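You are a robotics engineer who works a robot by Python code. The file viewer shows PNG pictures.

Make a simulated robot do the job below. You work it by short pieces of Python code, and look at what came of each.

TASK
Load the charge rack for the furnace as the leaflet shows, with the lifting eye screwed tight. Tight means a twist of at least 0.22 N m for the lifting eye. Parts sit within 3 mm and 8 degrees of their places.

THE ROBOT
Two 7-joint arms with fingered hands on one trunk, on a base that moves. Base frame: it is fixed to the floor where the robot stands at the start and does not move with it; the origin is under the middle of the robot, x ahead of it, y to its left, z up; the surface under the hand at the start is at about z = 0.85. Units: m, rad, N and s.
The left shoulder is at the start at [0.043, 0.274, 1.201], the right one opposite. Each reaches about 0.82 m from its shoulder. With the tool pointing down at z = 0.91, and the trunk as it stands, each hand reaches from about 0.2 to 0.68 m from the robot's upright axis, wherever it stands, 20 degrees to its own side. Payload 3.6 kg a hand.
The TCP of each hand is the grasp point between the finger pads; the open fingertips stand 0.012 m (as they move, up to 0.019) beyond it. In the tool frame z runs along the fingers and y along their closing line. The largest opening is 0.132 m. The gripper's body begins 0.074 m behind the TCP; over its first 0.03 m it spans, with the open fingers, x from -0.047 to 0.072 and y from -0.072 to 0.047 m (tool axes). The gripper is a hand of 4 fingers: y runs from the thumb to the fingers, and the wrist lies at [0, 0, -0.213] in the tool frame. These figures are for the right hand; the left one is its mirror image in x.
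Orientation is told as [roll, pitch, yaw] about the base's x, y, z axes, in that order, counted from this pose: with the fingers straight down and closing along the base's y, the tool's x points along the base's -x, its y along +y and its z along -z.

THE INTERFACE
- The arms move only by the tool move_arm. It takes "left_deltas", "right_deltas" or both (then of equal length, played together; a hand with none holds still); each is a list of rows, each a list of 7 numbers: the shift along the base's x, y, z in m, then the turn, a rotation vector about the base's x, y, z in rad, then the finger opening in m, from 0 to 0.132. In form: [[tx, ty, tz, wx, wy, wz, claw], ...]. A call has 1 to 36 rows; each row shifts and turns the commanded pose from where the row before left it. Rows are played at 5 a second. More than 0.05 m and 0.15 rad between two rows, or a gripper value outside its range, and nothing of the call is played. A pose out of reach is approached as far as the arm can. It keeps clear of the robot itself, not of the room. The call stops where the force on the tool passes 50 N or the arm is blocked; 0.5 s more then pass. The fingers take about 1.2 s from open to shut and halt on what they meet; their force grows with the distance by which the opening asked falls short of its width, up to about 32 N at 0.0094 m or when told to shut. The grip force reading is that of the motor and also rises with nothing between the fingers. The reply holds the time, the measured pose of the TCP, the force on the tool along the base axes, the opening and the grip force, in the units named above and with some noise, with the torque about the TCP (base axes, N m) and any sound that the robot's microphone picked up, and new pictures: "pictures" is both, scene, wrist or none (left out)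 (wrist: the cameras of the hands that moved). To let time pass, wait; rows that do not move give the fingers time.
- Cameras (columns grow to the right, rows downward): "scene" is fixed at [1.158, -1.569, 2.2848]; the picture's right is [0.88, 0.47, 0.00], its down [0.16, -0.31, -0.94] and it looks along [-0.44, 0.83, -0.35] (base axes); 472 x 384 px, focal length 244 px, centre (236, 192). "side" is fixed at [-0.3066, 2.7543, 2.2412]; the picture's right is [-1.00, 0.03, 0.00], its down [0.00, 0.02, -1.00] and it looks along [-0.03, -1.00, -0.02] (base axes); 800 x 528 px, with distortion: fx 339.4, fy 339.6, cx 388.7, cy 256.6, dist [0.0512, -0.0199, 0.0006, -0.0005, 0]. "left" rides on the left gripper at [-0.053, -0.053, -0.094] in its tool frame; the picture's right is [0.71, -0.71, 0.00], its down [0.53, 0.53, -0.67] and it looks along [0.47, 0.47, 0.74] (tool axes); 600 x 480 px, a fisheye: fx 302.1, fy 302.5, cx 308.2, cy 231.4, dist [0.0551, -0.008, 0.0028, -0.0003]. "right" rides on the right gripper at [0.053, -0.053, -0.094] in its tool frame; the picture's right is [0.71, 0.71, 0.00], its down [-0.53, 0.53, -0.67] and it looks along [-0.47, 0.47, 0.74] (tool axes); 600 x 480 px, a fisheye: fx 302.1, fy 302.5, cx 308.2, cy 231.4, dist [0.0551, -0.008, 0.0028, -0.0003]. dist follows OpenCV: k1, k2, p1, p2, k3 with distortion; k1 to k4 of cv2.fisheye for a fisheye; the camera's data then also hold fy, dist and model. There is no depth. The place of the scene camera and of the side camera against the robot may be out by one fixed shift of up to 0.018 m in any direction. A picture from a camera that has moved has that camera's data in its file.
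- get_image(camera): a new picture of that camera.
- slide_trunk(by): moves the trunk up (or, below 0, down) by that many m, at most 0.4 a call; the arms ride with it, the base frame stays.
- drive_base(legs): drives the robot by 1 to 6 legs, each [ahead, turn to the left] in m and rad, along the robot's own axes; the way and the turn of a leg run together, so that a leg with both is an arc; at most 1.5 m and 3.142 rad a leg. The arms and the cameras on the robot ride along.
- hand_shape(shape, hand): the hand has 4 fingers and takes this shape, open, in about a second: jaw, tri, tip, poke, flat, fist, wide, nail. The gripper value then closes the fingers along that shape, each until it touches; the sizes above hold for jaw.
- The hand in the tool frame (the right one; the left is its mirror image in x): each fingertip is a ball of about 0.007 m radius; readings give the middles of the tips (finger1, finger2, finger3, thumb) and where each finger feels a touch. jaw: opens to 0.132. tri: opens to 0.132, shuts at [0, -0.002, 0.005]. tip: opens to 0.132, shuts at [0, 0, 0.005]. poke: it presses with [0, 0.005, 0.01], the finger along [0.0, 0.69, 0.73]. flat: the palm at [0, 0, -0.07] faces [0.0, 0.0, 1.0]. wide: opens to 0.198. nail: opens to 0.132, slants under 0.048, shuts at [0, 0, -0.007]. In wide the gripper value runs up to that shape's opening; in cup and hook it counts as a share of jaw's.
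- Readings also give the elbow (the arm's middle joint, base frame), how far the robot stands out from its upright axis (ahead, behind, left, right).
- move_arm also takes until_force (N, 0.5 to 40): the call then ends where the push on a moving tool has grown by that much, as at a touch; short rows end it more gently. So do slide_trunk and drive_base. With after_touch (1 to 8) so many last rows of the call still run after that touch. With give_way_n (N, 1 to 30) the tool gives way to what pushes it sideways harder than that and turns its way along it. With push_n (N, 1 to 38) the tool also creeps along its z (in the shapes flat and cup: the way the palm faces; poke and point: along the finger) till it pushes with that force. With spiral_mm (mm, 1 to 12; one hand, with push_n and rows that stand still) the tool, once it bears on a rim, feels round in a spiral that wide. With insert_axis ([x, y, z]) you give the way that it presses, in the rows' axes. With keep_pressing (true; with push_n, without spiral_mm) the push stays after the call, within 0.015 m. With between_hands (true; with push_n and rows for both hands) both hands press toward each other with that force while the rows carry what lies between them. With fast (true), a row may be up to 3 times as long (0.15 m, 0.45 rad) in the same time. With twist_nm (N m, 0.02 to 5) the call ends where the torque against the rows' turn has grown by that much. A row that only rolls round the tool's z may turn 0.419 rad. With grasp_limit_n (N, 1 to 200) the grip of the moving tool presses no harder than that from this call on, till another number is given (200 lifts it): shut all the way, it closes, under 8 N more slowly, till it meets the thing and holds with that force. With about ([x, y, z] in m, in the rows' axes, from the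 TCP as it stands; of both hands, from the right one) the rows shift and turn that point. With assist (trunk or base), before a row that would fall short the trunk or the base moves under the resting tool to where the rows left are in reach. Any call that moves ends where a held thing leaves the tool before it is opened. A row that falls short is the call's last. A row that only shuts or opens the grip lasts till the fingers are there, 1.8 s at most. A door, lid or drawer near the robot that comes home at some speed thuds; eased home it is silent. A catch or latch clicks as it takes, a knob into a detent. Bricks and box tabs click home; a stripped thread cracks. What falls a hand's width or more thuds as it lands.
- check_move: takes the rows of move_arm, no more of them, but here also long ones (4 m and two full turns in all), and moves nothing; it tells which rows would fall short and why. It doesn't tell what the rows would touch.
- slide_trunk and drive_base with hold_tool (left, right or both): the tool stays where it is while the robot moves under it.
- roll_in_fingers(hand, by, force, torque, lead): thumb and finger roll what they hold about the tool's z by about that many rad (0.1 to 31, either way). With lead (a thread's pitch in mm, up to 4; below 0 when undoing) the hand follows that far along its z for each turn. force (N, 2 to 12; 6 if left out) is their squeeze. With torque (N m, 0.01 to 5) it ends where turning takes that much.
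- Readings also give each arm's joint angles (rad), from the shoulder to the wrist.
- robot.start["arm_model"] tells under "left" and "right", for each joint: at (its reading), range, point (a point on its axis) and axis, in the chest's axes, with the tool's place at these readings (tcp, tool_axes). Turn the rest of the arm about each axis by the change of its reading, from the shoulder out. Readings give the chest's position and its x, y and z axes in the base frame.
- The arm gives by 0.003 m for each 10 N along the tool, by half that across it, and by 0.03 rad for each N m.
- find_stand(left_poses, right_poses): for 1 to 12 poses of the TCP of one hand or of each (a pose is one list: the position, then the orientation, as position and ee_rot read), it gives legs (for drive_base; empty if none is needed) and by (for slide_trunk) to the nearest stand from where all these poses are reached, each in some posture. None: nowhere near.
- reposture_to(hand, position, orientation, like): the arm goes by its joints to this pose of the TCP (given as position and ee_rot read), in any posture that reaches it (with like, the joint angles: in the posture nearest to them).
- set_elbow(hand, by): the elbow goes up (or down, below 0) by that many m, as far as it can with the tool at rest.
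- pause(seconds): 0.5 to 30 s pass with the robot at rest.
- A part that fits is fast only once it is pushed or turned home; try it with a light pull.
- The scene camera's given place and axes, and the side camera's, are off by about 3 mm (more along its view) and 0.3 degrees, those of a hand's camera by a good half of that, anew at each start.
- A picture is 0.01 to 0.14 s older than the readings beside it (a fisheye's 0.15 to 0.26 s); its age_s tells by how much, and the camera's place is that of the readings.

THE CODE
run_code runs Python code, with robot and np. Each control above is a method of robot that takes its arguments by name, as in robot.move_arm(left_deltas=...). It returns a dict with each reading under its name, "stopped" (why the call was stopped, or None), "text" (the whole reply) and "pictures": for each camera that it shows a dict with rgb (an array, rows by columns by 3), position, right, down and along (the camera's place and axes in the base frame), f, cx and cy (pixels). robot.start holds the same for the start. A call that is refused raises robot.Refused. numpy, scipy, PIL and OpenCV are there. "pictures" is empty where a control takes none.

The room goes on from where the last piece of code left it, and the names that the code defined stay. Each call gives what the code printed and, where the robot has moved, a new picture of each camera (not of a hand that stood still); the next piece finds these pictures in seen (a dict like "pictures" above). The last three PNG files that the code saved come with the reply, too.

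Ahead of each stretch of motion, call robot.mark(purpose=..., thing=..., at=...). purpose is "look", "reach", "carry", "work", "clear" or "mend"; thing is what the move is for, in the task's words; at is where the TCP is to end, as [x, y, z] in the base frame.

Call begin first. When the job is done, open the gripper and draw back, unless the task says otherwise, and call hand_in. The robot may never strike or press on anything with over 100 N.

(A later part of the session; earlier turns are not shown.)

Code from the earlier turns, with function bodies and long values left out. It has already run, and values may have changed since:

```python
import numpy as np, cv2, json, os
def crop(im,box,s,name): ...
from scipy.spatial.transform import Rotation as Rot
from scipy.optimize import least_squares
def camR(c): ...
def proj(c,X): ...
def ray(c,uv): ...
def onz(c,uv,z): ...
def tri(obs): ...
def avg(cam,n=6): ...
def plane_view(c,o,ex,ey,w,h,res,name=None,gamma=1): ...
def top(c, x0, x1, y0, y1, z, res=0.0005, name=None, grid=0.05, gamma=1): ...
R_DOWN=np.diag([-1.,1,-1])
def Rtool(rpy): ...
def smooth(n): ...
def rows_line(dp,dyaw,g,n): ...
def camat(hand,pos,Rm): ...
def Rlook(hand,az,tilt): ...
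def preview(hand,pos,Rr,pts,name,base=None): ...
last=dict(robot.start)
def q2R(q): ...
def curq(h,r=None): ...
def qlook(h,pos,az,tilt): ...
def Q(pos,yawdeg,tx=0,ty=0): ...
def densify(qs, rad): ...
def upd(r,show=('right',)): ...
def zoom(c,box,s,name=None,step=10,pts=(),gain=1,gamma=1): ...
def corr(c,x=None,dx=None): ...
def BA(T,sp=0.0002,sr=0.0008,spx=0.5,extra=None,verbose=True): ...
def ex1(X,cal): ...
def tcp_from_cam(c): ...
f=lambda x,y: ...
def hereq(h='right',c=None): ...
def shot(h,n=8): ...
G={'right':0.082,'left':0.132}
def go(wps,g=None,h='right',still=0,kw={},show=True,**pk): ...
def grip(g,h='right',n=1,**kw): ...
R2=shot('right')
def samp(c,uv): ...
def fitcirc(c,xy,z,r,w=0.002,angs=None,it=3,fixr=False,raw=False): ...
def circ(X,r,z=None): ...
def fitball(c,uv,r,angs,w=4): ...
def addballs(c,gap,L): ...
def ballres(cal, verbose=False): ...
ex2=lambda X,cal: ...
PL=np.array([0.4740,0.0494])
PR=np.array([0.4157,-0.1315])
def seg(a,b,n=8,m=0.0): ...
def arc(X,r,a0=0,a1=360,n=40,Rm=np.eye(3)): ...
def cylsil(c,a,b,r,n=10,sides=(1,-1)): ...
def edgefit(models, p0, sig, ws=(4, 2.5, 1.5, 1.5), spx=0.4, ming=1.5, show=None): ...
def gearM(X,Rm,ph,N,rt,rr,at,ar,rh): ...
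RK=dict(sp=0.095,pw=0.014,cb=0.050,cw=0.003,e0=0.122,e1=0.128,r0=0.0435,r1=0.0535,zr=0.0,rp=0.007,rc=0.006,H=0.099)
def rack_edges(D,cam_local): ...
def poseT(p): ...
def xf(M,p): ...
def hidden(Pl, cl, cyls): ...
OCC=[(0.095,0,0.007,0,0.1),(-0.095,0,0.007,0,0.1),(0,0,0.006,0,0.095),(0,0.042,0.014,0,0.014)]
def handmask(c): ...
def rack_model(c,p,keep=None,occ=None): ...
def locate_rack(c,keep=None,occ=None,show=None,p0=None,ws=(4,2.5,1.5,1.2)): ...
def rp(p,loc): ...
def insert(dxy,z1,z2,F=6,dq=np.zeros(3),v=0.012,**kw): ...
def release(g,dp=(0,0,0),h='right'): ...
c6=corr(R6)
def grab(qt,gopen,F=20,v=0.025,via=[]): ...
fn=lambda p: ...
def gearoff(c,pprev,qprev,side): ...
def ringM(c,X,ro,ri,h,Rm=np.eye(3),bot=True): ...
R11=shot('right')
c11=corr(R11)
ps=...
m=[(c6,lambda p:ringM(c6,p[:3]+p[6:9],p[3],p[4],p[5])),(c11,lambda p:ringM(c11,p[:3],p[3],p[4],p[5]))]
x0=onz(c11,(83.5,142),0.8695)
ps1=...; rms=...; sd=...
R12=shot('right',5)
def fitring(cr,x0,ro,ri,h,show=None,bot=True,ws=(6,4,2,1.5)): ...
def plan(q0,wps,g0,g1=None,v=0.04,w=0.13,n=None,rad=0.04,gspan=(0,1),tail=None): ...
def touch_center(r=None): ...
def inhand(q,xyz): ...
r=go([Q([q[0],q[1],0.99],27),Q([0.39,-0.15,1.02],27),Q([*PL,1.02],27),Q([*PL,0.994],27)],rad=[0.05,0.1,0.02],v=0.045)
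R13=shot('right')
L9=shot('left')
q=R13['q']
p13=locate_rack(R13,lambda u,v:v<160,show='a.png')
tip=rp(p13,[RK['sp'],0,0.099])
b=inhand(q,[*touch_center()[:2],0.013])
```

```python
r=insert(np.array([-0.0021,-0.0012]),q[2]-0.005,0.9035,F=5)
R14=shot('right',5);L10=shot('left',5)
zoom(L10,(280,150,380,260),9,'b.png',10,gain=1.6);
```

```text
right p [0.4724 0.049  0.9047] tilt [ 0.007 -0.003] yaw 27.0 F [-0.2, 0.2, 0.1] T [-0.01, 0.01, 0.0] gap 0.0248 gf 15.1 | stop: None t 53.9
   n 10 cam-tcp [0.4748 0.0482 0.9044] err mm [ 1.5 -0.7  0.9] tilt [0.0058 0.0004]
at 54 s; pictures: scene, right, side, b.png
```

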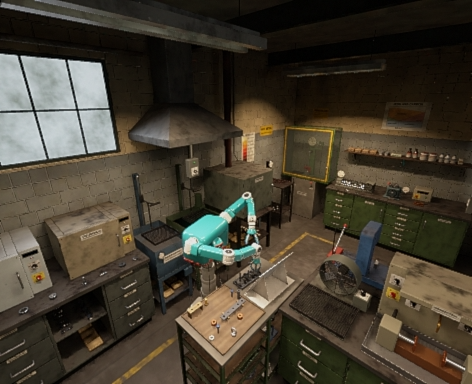

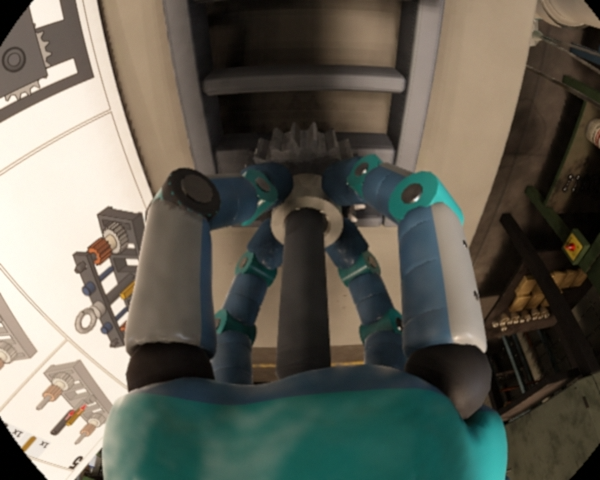

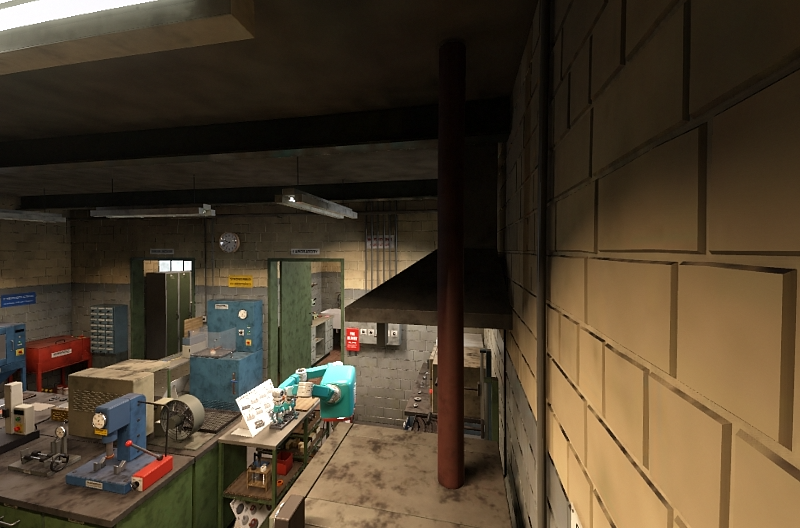

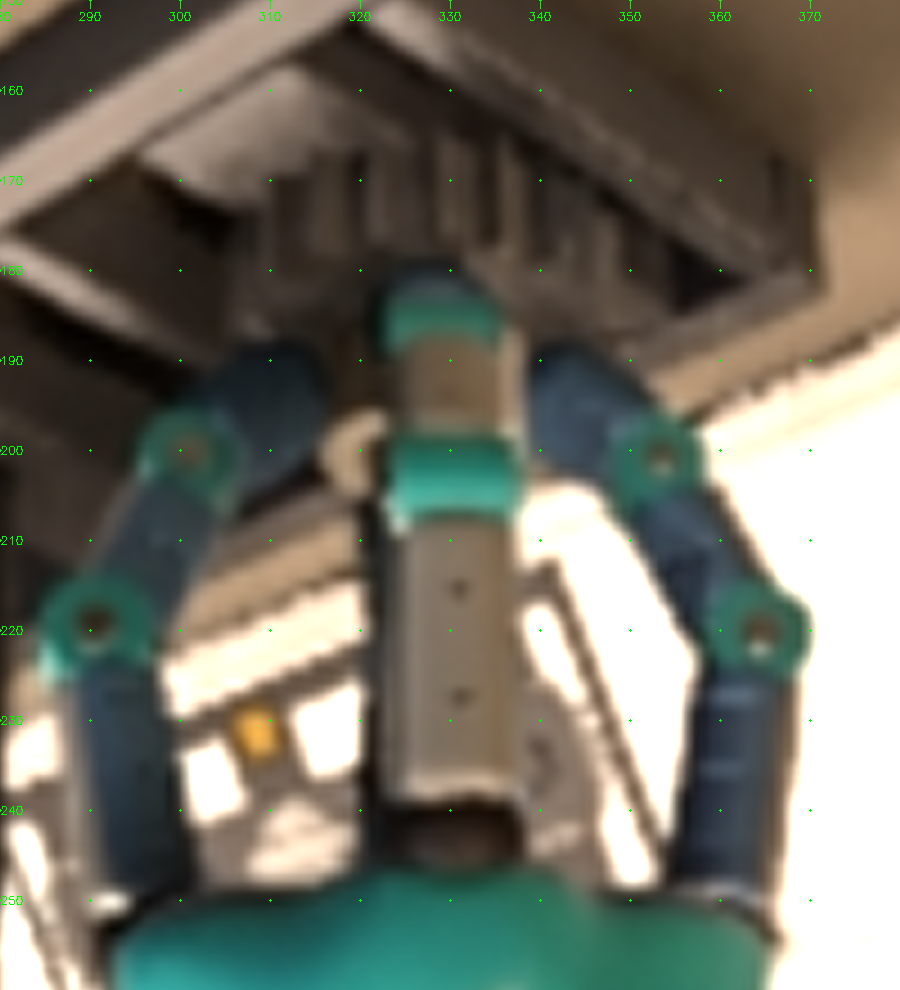

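```python
zf=ps1[2]-0.014
E=np.array([onz(c11,uv,zf+0.006) for uv in((60,114.7),(100,103),(200,78.5),(300,68.3))]); print(E)
t=(E[0]-E[-1])[:2]; t/=np.linalg.norm(t); nin=np.array([-t[1],t[0]]); print(np.degrees(np.arctan2(nin[1],nin[0])),(ps1[:2]-E[:,:2])@nin)
c12=corr(R12); print('pin2 base',onz(c12,(107.5,260),ps1[2]-0.014),'head',tri([(c11,(92,283)),(c6,(23,156.5))]))
hc=np.array([0.4795,-0.657])+0.013*nin
q=hereq()
wps=[Q([q[0],q[1],1.02],27),Q([*hc,1.01],30),Q([*hc,0.871],30)]
rows=plan(q,wps,0.046,rad=[0.025,0.05],v=0.045); print(len(rows),hc)
print(robot.check_move(right_deltas=rows)['text'])
```

```text
[[ 0.4899 -0.6774  0.8641]
 [ 0.4602 -0.6696  0.8641]
 [ 0.4032 -0.656   0.8641]
 [ 0.3585 -0.6436  0.8641]]
75.584717334092 [0.0171 0.0169 0.018  0.0171]
pin2 base [ 0.4979 -0.5991  0.8581] head (array([ 0.4894, -0.6004,  0.9215]), [array([-0.5,  0.3]), array([ 0.5, -0.3])])
25 [ 0.4827 -0.6444]
every row is in reach
right fingertips at the last pose, as now bent (base frame): [[0.464, -0.653, 0.866], [0.471, -0.629, 0.866], [0.494, -0.635, 0.866], [0.488, -0.66, 0.868]]
at 54 s; pictures: scene, side
```

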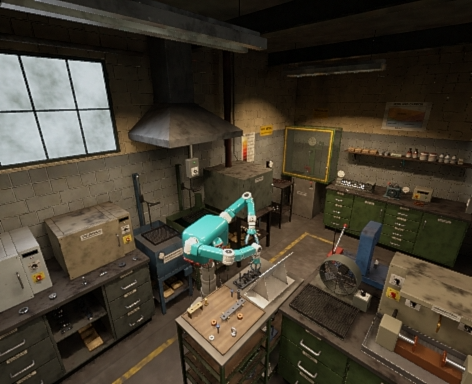

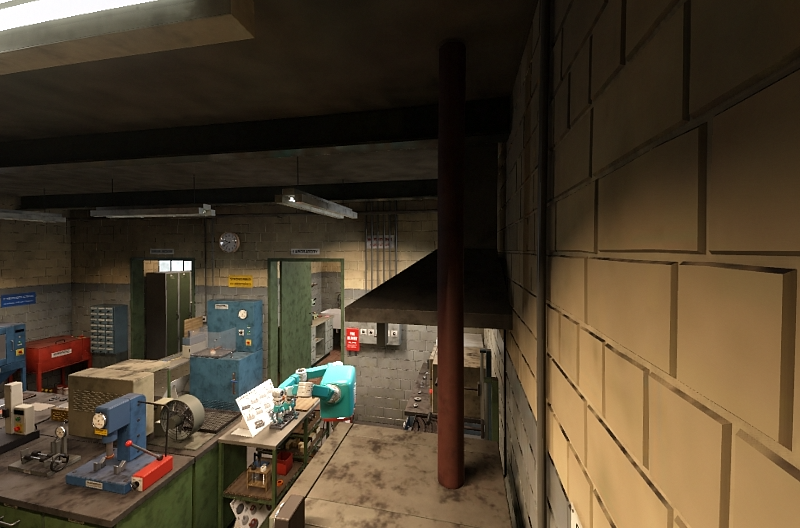

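```python
robot.mark(purpose='clear',thing='first spacer',at=[0.474,0.048,1.01])
release(0.049,(0,0,-0.001))
q=hereq()
robot.mark(purpose='reach',thing='second spacer',at=[float(hc[0]),float(hc[1]),0.871])
r=go([Q([q[0],q[1],1.025],27),Q([*hc,1.015],30.5),Q([*hc,0.90],30.5)],0.049,rad=[0.025,0.045],v=0.045)
R15=shot('right'); c15=corr(R15); q=R15['q']
x0=np.array([0.4795,-0.657,0.871])
p,sd,rms=edgefit([(c15,lambda p:ringM(c15,p[:3],0.0141,0.008,0.0139))],x0,[.004]*3,ws=(8,4,2,1.5),show=['b.png']);print(p,sd,rms); ps1b=p
zoom(R15,(170,70,450,350),4.5,'a.png',20)
L11=shot('left',4); zoom(L11,(190,120,390,290),6,'c.png',10,gain=1.4);
```

```text
right p [0.4709 0.051  0.9047] tilt [ 0.006 -0.004] yaw 27.0 F [-0.1, -0.9, 2.4] T [0.02, 0.0, 0.01] gap 0.0316 gf 0.0 | stop: None t 54.7
right p [ 0.4816 -0.645   0.9   ] tilt [-0.003  0.003] yaw 30.6 F [0.4, -0.8, -0.1] T [-0.04, -0.01, -0.01] gap 0.049 gf 0.1 | stop: None t 60.3
   n 25 cam-tcp [ 0.4825 -0.6451  0.8986] err mm [-0.3 -0.7 -1.4] tilt [-0.0051  0.004 ]
[ 0.4812 -0.6585  0.8725] [0.0001 0.0001 0.0002] 0.19649374066794034
at 60 s; pictures: scene, right, side, b.png, a.png, c.png
```

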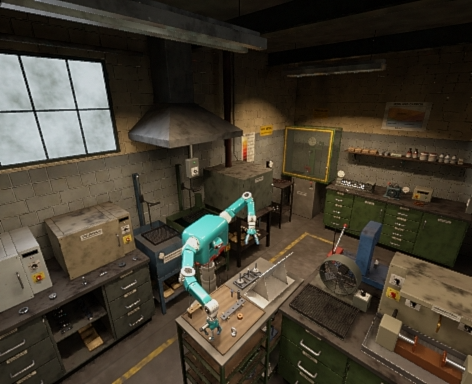

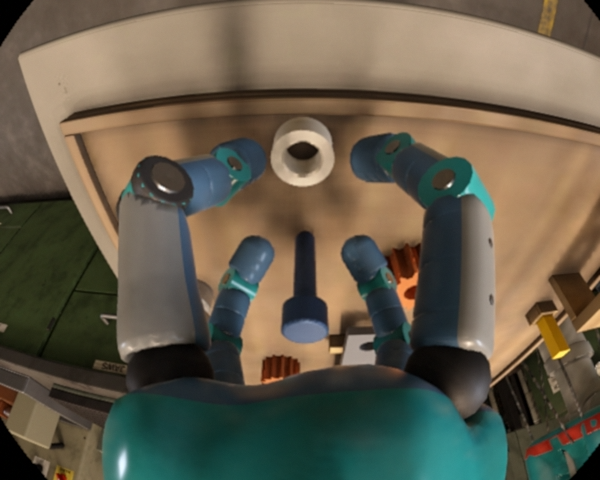

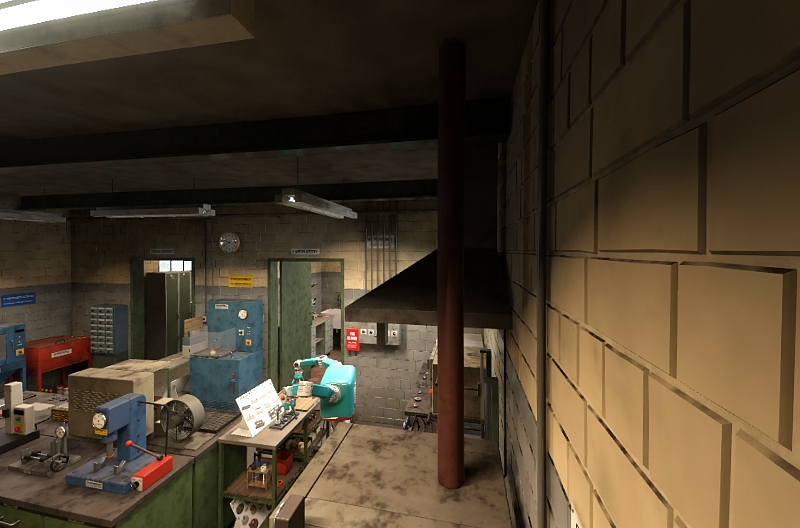

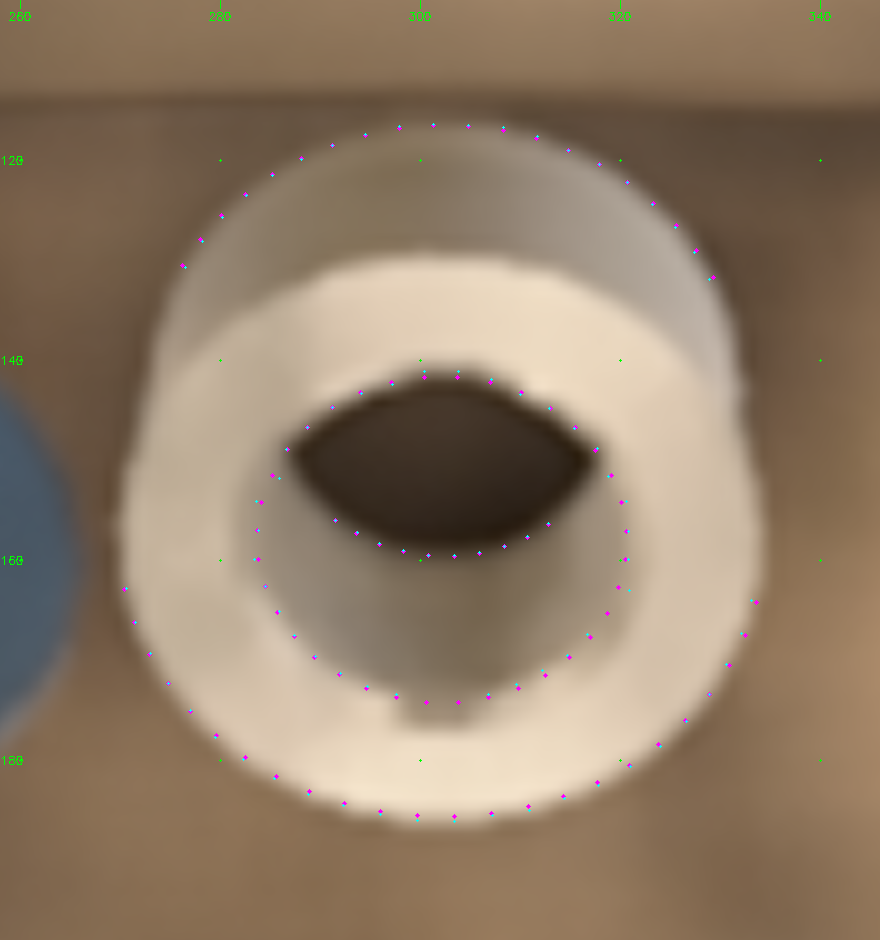

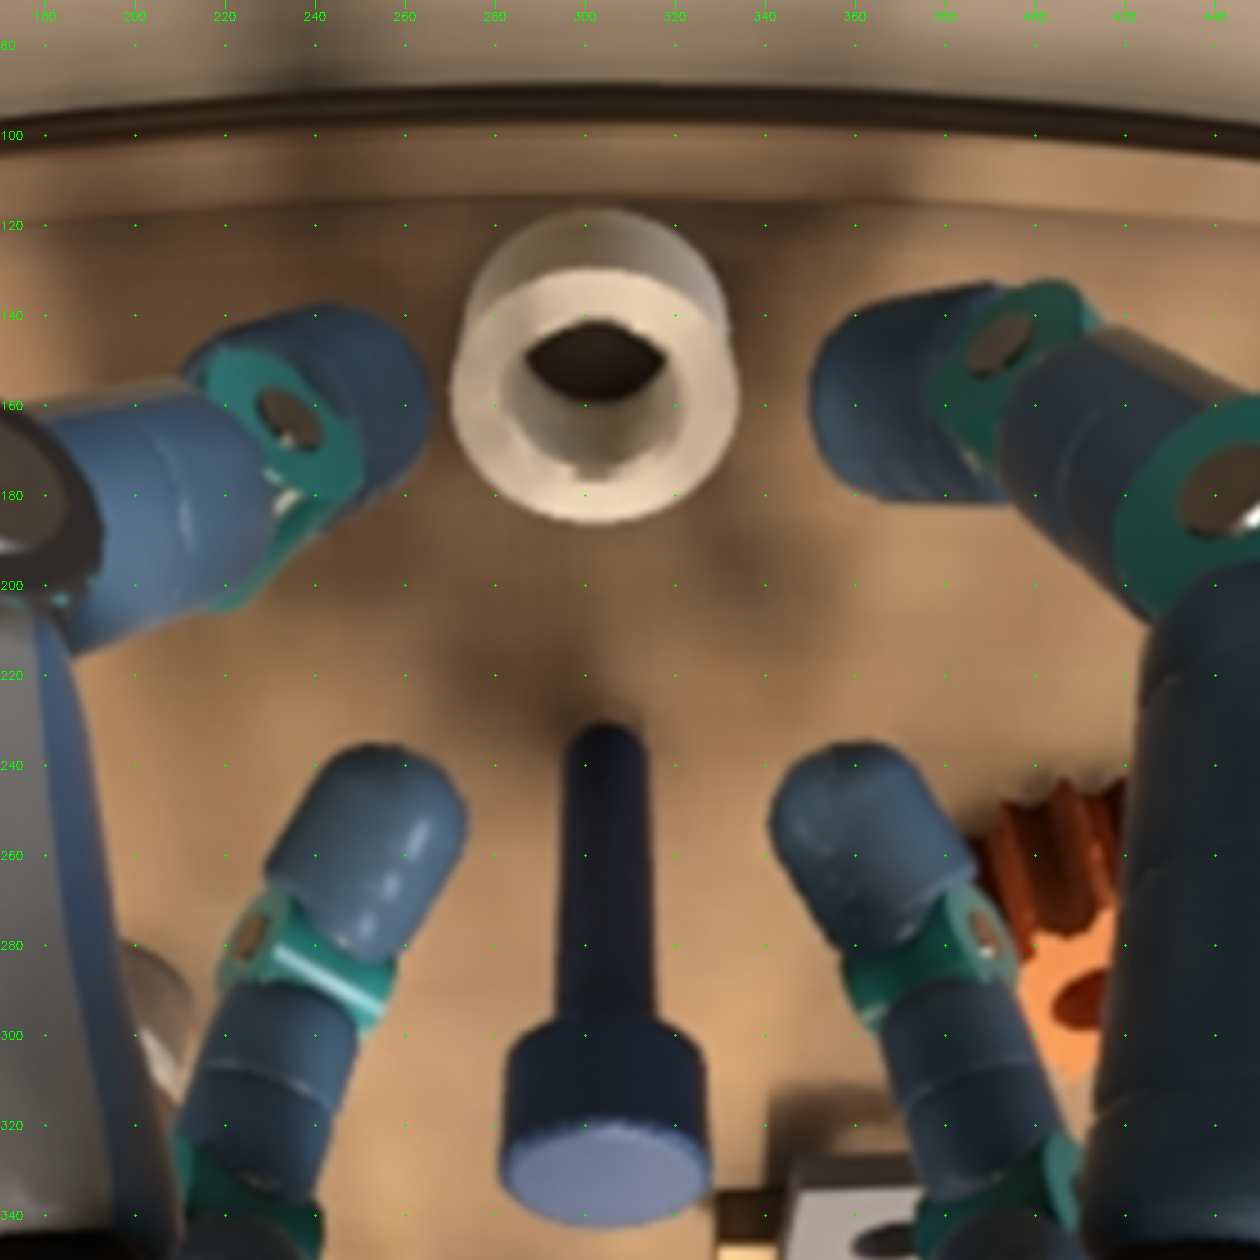

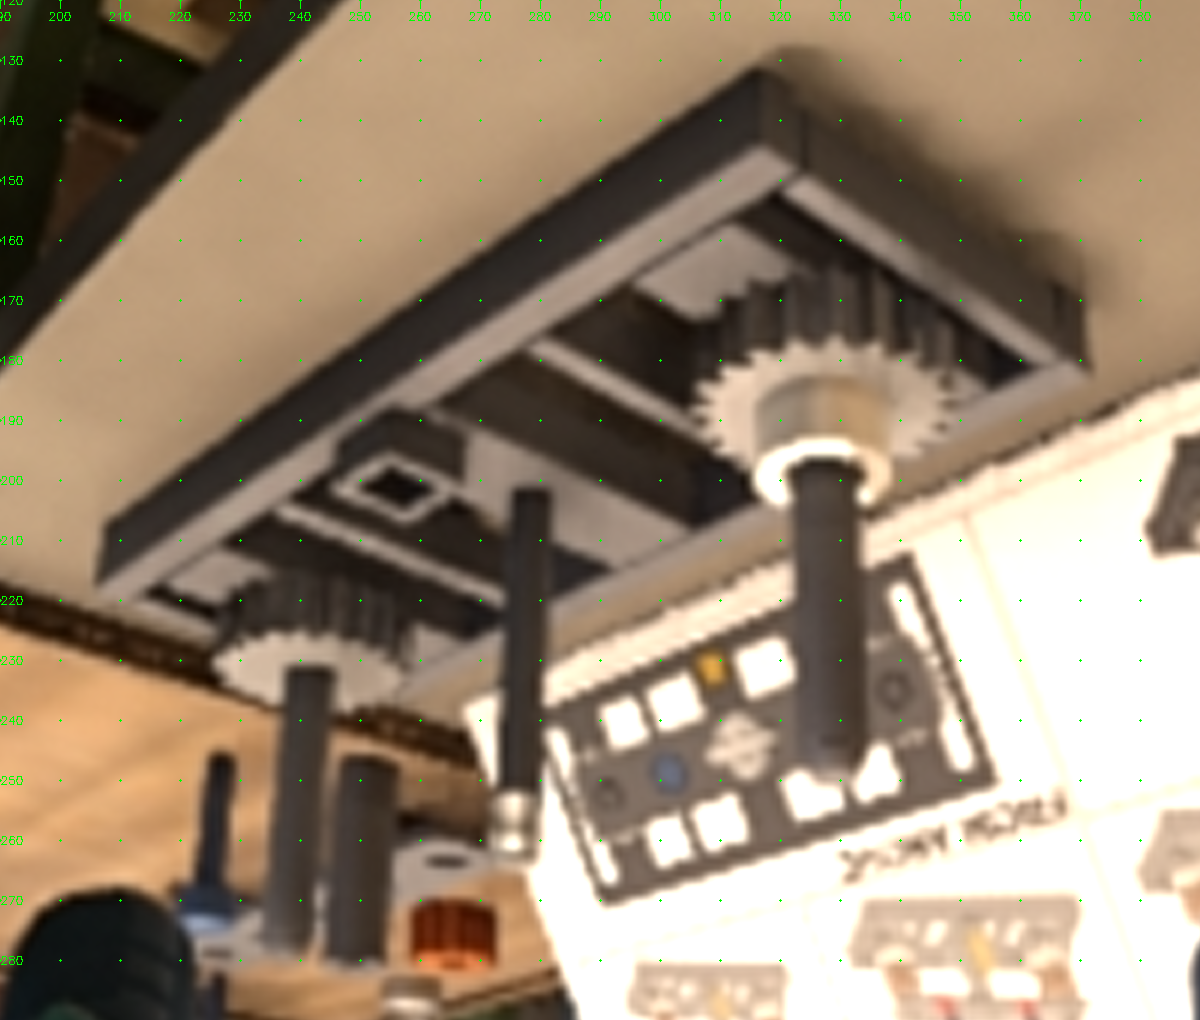

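```python
hc=ps1b[:2]+0.0128*nin
r=go([Q([*hc,0.8728],30.5)],0.049,v=0.008,kw=dict(until_force=3))
R16=shot('right',5); c16=corr(R16); q=R16['q']
p,sd,rms=edgefit([(c16,lambda p:ringM(c16,p[:3],0.0141,0.008,0.0139))],ps1b,[.003]*3,ws=(6,4,2,1.5),show=['b.png']);print(p,sd,rms)
d=p-q[:3]; print('n',d[:2]@nin,'lat',d[:2]@[nin[1],-nin[0]],'z',d[2])
```

```text
right p [ 0.4832 -0.6455  0.8744] tilt [ 0.    -0.004] yaw 30.6 F [0.3, -0.3, 0.2] T [-0.04, -0.01, -0.05] gap 0.049 gf 0.1 | stop: None t 62.2
   n 6 cam-tcp [ 0.4848 -0.6449  0.8732] err mm [0.5 1.2 0.4] tilt [-0.001  -0.0047]
[ 0.4806 -0.6583  0.8735] [0.     0.0001 0.0002] 0.2983386871337608
n -0.014062515407684849 lat -0.0007392057608847581 z 0.0002781391450613624
at 62 s; pictures: scene, right, side, b.png
```

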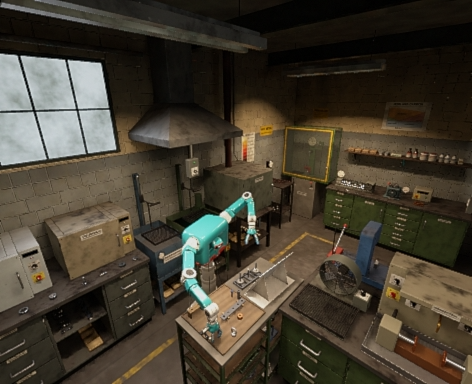

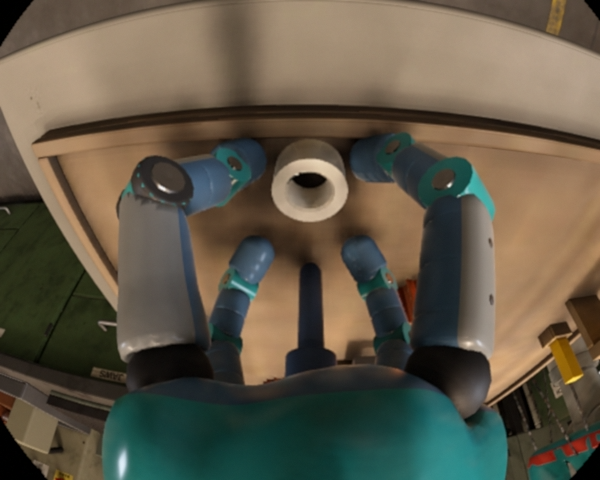

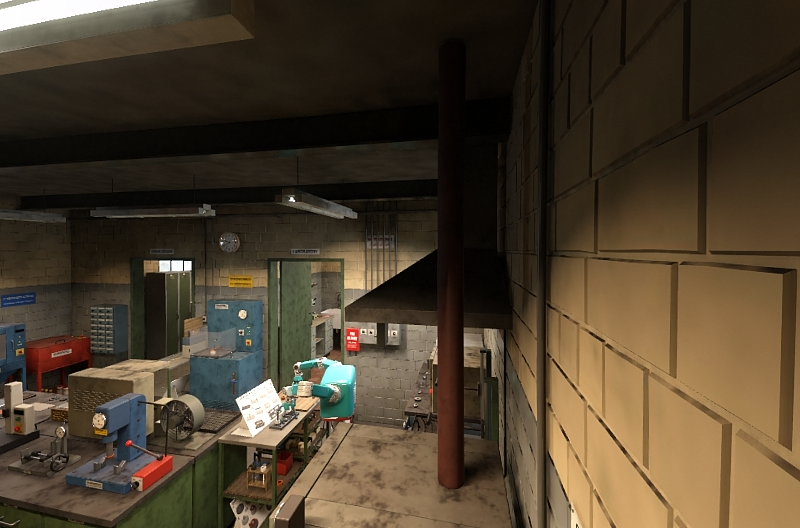

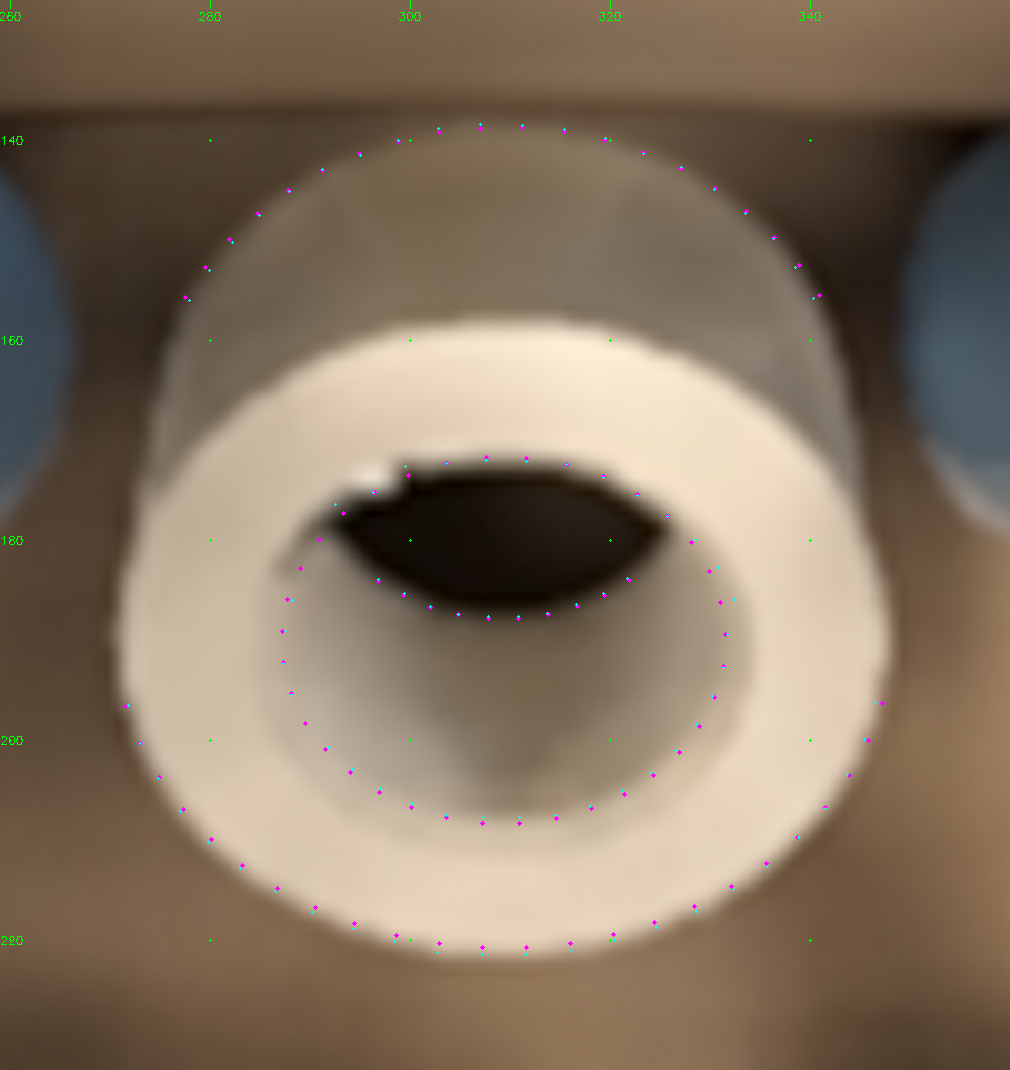

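```python
dp=[*(-0.001*nin),-0.0012]
r=upd(robot.move_arm(right_deltas=[[*map(float,dp),0,0,0,0.045],[0,0,0,0,0,0,0.0]],grasp_limit_n=12)); G['right']=0.0
print(r['right_fingertips'],r['right_touch']); 
R17=shot('right',5); q=R17['q']
try:
    tc=touch_center(); print(tc); pr=fitring(R17,inhand(q,[tc[0],tc[1],-0.001]),0.0141,0.008,0.014,'a.png')
except Exception as e: print(e)
```

```text
right p [ 0.4836 -0.6472  0.8739] tilt [ 0.    -0.004] yaw 30.5 F [1.0, 0.2, 0.3] T [-0.01, -0.03, 0.0] gap 0.0354 gf 0.1 | stop: None t 63.3
Traceback (most recent call last):
  File "code41", line 4, in <module>
    print(r['right_fingertips'],r['right_touch']);
                                ~^^^^^^^^^^^^^^^
KeyError: 'right_touch'
at 63 s; pictures: scene, right, side
```

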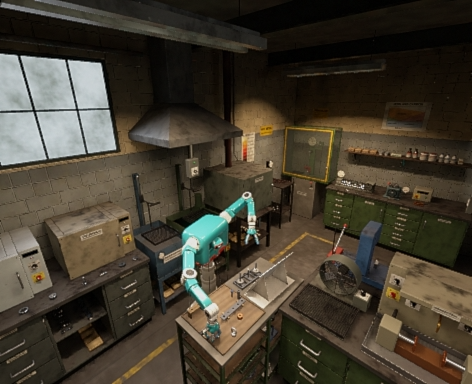

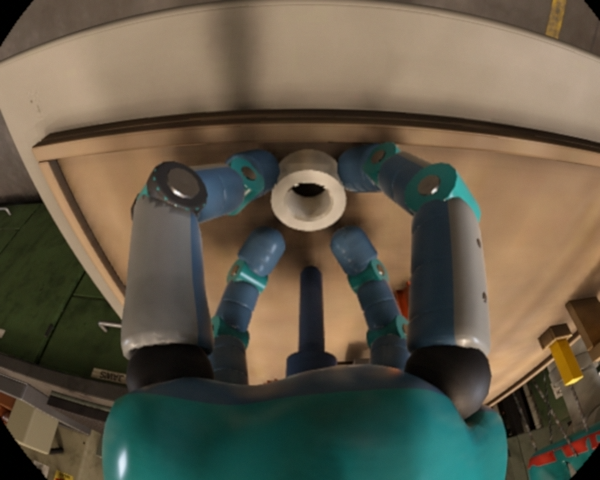

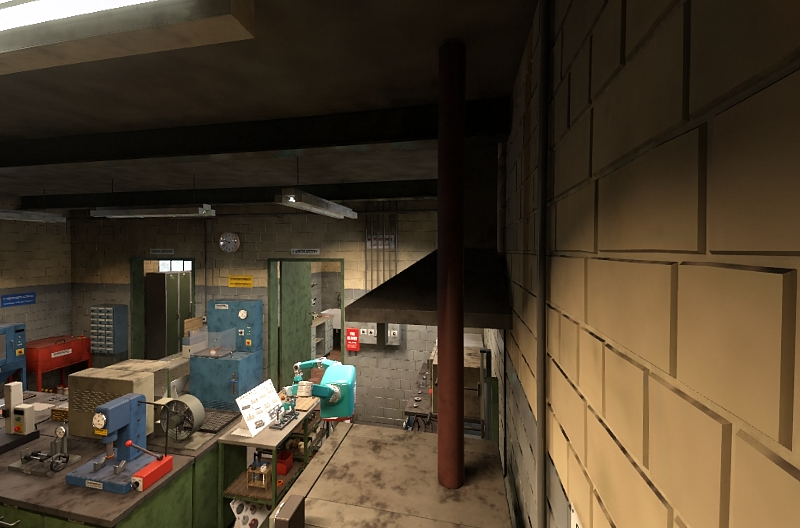

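```python
print(r['text'])
r=grip(0.0,n=4,grasp_limit_n=12); print(r.get('right_touch'))
R17=shot('right',5); q=R17['q']
```

```text
clock: 63.3
left_position: [0.3512, 0.2311, 1.0394]
left_ee_rot: [0.298, 0.288, 2.874]
left_wrist_force: [-0.9, -0.8, 0.5]
left_torque: [0.0, 0.0, -0.03]
left_finger_gap: 0.1318
left_grasp_force: 0.0
left_shape: jaw
left_fingertips: [[-0.0727, -0.0005, 0.0048], [-0.0008, 0.0739, 0.0046], [0.0732, -0.0009, 0.0064], [-0.0002, -0.0734, 0.0047]]
left_joint angles: [2.135, 1.536, -2.086, 2.4, -1.306, 0.768, 2.339]
left_elbow: [0.157, 0.5313, 1.3411]
right_position: [0.4836, -0.6472, 0.8739]
right_ee_rot: [-0.002, -0.004, 0.532]
right_wrist_force: [1.0, 0.2, 0.3]
right_torque: [-0.01, -0.03, 0.0]
right_finger_gap: 0.0354
right_grasp_force: 0.1
right_shape: jaw
right_fingertips: [[0.0262, -0.0001, 0.0048], [0.0001, 0.0209, 0.0052], [-0.021, -0.0005, 0.0057], [-0.0001, -0.0255, 0.0045]]
right_joint angles: [1.019, 1.23, -1.22, 0.737, -1.405, 1.321, 0.724]
right_elbow: [0.2214, -0.534, 1.1521]
right joints allow a turn about the tool's z of: [2.269, -3.665]
trunk travel left (down, up): [-0.45, 0.226]
robot x, y, heading: [0.0006, 0.0011, 0.0]
stands out: [0.536, 0.26, 0.605, 0.75]
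chest position: [0.0036, -0.0002, 1.1736]
chest axes: [[0.9998, 0.0, -0.0213], [0.0, 1.0, 0.0], [0.0213, 0.0, 0.9998]]
right p [ 0.4835 -0.6472  0.8739] tilt [ 0.    -0.004] yaw 30.5 F [0.6, 0.5, -0.4] T [-0.02, 0.0, -0.03] gap 0.0265 gf 8.3 | stop: None t 64.6
   tips [[0.0262, -0.0001, 0.0048], [-0.0001, 0.007, 0.0052], [-0.0073, -0.0001, 0.0054], [0.0, -0.0247, 0.0048]]
[[0.0219, -0.002, 0.0055], [-0.0009, 0.0029, 0.0051], None, [0.0028, -0.0212, 0.0056]]
at 65 s; pictures: scene, right, side
```

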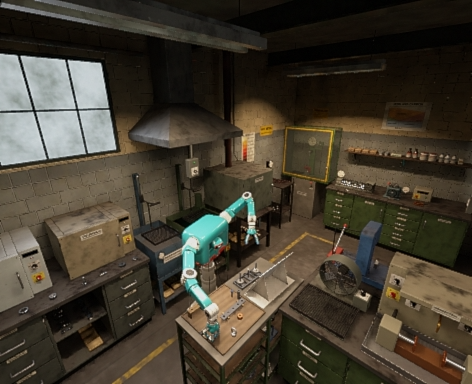

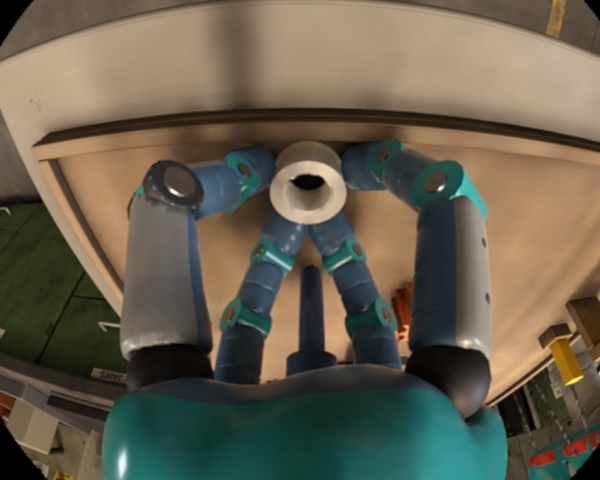

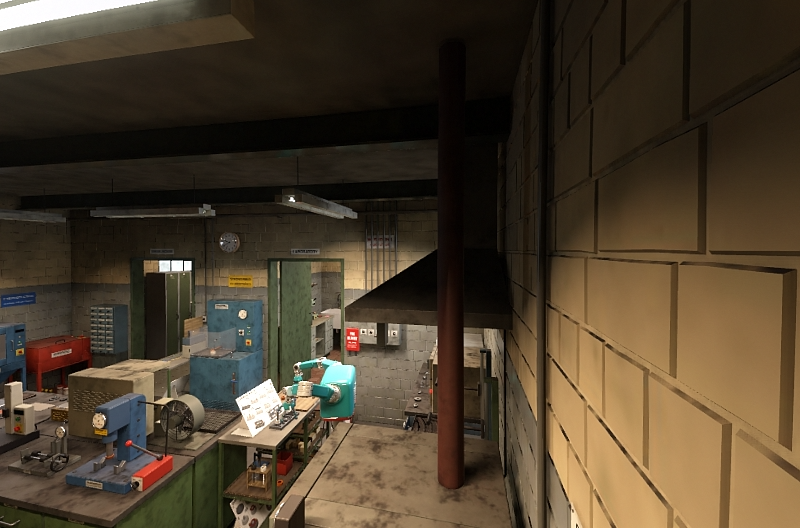

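```python
robot.mark(purpose='carry',thing='second spacer',at=[0.419,-0.12,0.904])
q=hereq(); a=q.copy(); a[2]+=0.018
r=go([a],v=0.008,kw=dict(grasp_limit_n=16)); print(r['right_fingertips'],r.get('right_touch'))
R18=shot('right',5); q=R18['q']; c=corr(R18)
p,sd,rms=edgefit([(c,lambda p:np.vstack([ringM(c,p[:3],0.0141,0.008,0.0139,Rot.from_rotvec([p[3],p[4],0]).as_matrix())]))],[*inhand(q,[0.0087,-0.008,0]),0,0],[.003]*3+[.1]*2,ws=(6,4,2,1.5),show=['a.png']);print(p,sd,rms,p[:3]-q[:3])
```

```text
right p [ 0.4837 -0.6468  0.8923] tilt [ 0.    -0.004] yaw 30.5 F [-0.5, 0.4, -0.7] T [0.0, 0.02, -0.04] gap 0.0256 gf 11.3 | stop: None t 66.2
   n 5 cam-tcp [ 0.4851 -0.6481  0.891 ] err mm [ 0.6 -0.8 -0.2] tilt [-0.0006 -0.0039]
[[0.0262, -0.0001, 0.0048], [-0.0001, 0.0058, 0.0048], [-0.0063, 0.0008, 0.0047], [0.0003, -0.0235, 0.005]] [[0.0227, -0.0026, 0.0035], None, None, [0.0025, -0.0209, 0.0053]]
[ 0.4806 -0.6619  0.893   0.0662 -0.0413] [0.0001 0.0001 0.0002 0.0059 0.0084] 0.21058208331368256 [-0.0045 -0.0137  0.002 ]
at 66 s; pictures: scene, right, side, a.png
```

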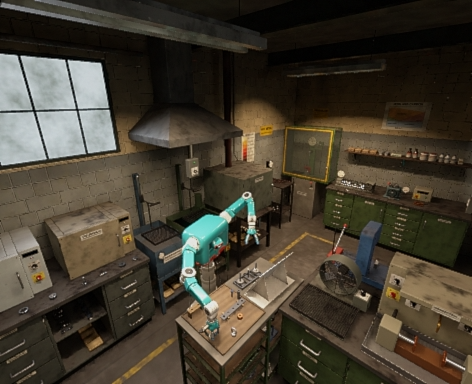

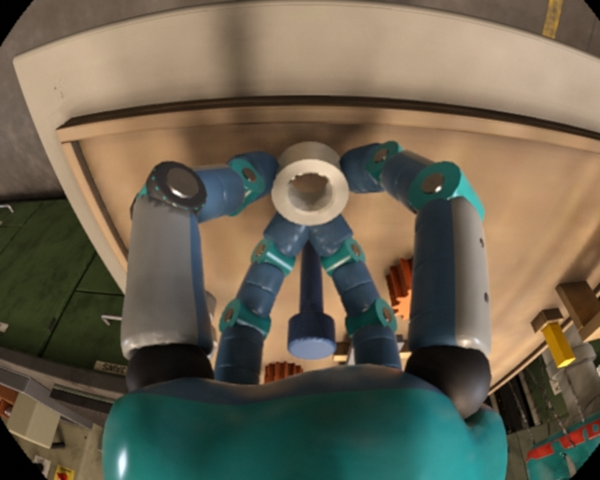

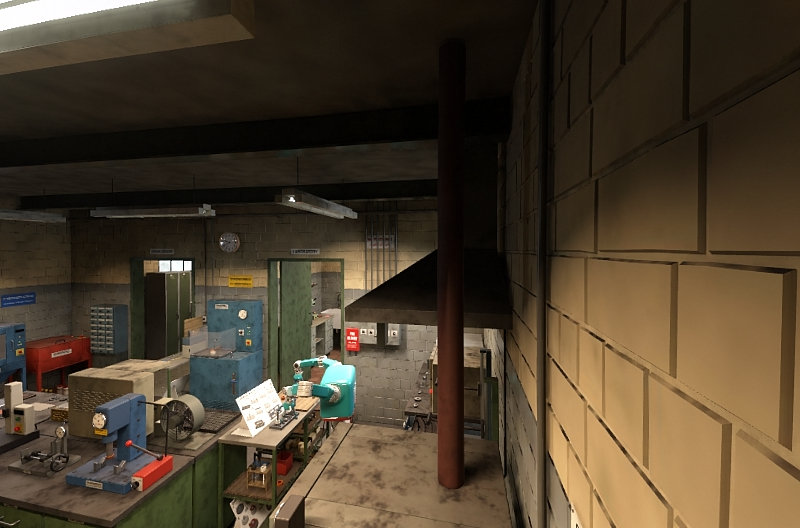

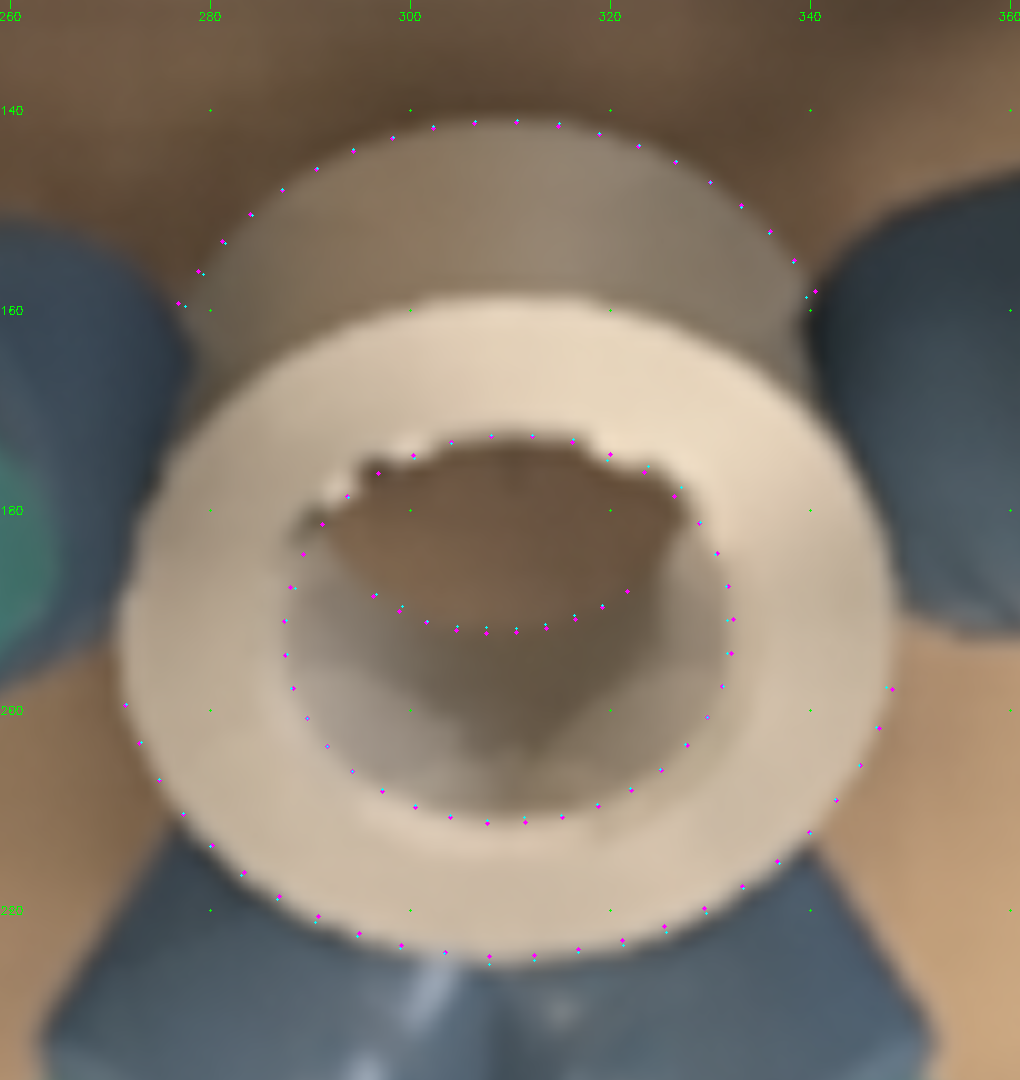

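```python
off=np.array([-0.0038,-0.0125]); tg=PR-off
q=hereq()
r=go([Q([q[0],q[1],1.0],30.5),Q([*tg,1.022],30.5),Q([*tg,0.994],30.5)],rad=[0.04,0.025],v=0.04)
print(r['right_fingertips'],r.get('right_touch'))
R19=shot('right');L12=shot('left');q=R19['q'];c=corr(R19)
def ringpose(cr,x0,t0=(0,0),show=None,dims=(0.0141,0.008,0.0139)):
    c=corr(cr)
    p,sd,rms=edgefit([(c,lambda p:ringM(c,p[:3],*dims,Rot.from_rotvec([p[3],p[4],0]).as_matrix()))],[*x0,*t0],[.003]*3+[.1]*2,ws=(6,4,2,1.5),show=[show]);print('ring',p,'rms %.2f'%rms,'rel',p[:3]-cr['q'][:3]); return p
pr=ringpose(R19,q[:3]+[-0.0045,-0.0137,0.002],(0.066,-0.04),'c.png')
p19=locate_rack(R19,lambda u,v:v<135,show='a.png')
tip=rp(p19,[-RK['sp'],0,0.099]); b=pr[:3]-0.007*Rot.from_rotvec([pr[3],pr[4],0]).apply([0,0,1]); print(tip,b,tip-b)
zoom(L12,(190,230,290,330),9,'b.png',10,gain=1.5);
```

```text
right p [ 0.4173 -0.1183  0.9952] tilt [ 0.004 -0.001] yaw 30.5 F [0.0, 0.2, 0.4] T [0.0, 0.01, 0.02] gap 0.0256 gf 11.5 | stop: None t 70.9
   n 21 cam-tcp [ 0.4178 -0.1167  0.993 ] err mm [-1.7  2.3 -1. ] tilt [ 0.0027 -0.0007]
[[0.0245, 0.0001, 0.0042], [-0.0001, 0.0058, 0.0048], [-0.0063, 0.0008, 0.0047], [0.0003, -0.0235, 0.005]] [[0.022, -0.0019, 0.0042], None, None, [0.0021, -0.0211, 0.0051]]
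ring [ 0.4138 -0.1308  0.9954  0.0665 -0.007 ] rms 0.20 rel [-0.004  -0.0141  0.0024]
rack [-0.6773  0.58   -1.6054  0.3971  1.7461  6.3477] sd [0.24 0.15 0.38 2.79 1.48 2.5 ] rms 0.25 n 82
[ 0.4158 -0.1308  0.9689] [ 0.4138 -0.1303  0.9884] [ 0.002  -0.0005 -0.0195]
at 71 s; pictures: scene, right, side, c.png, a.png, b.png
```

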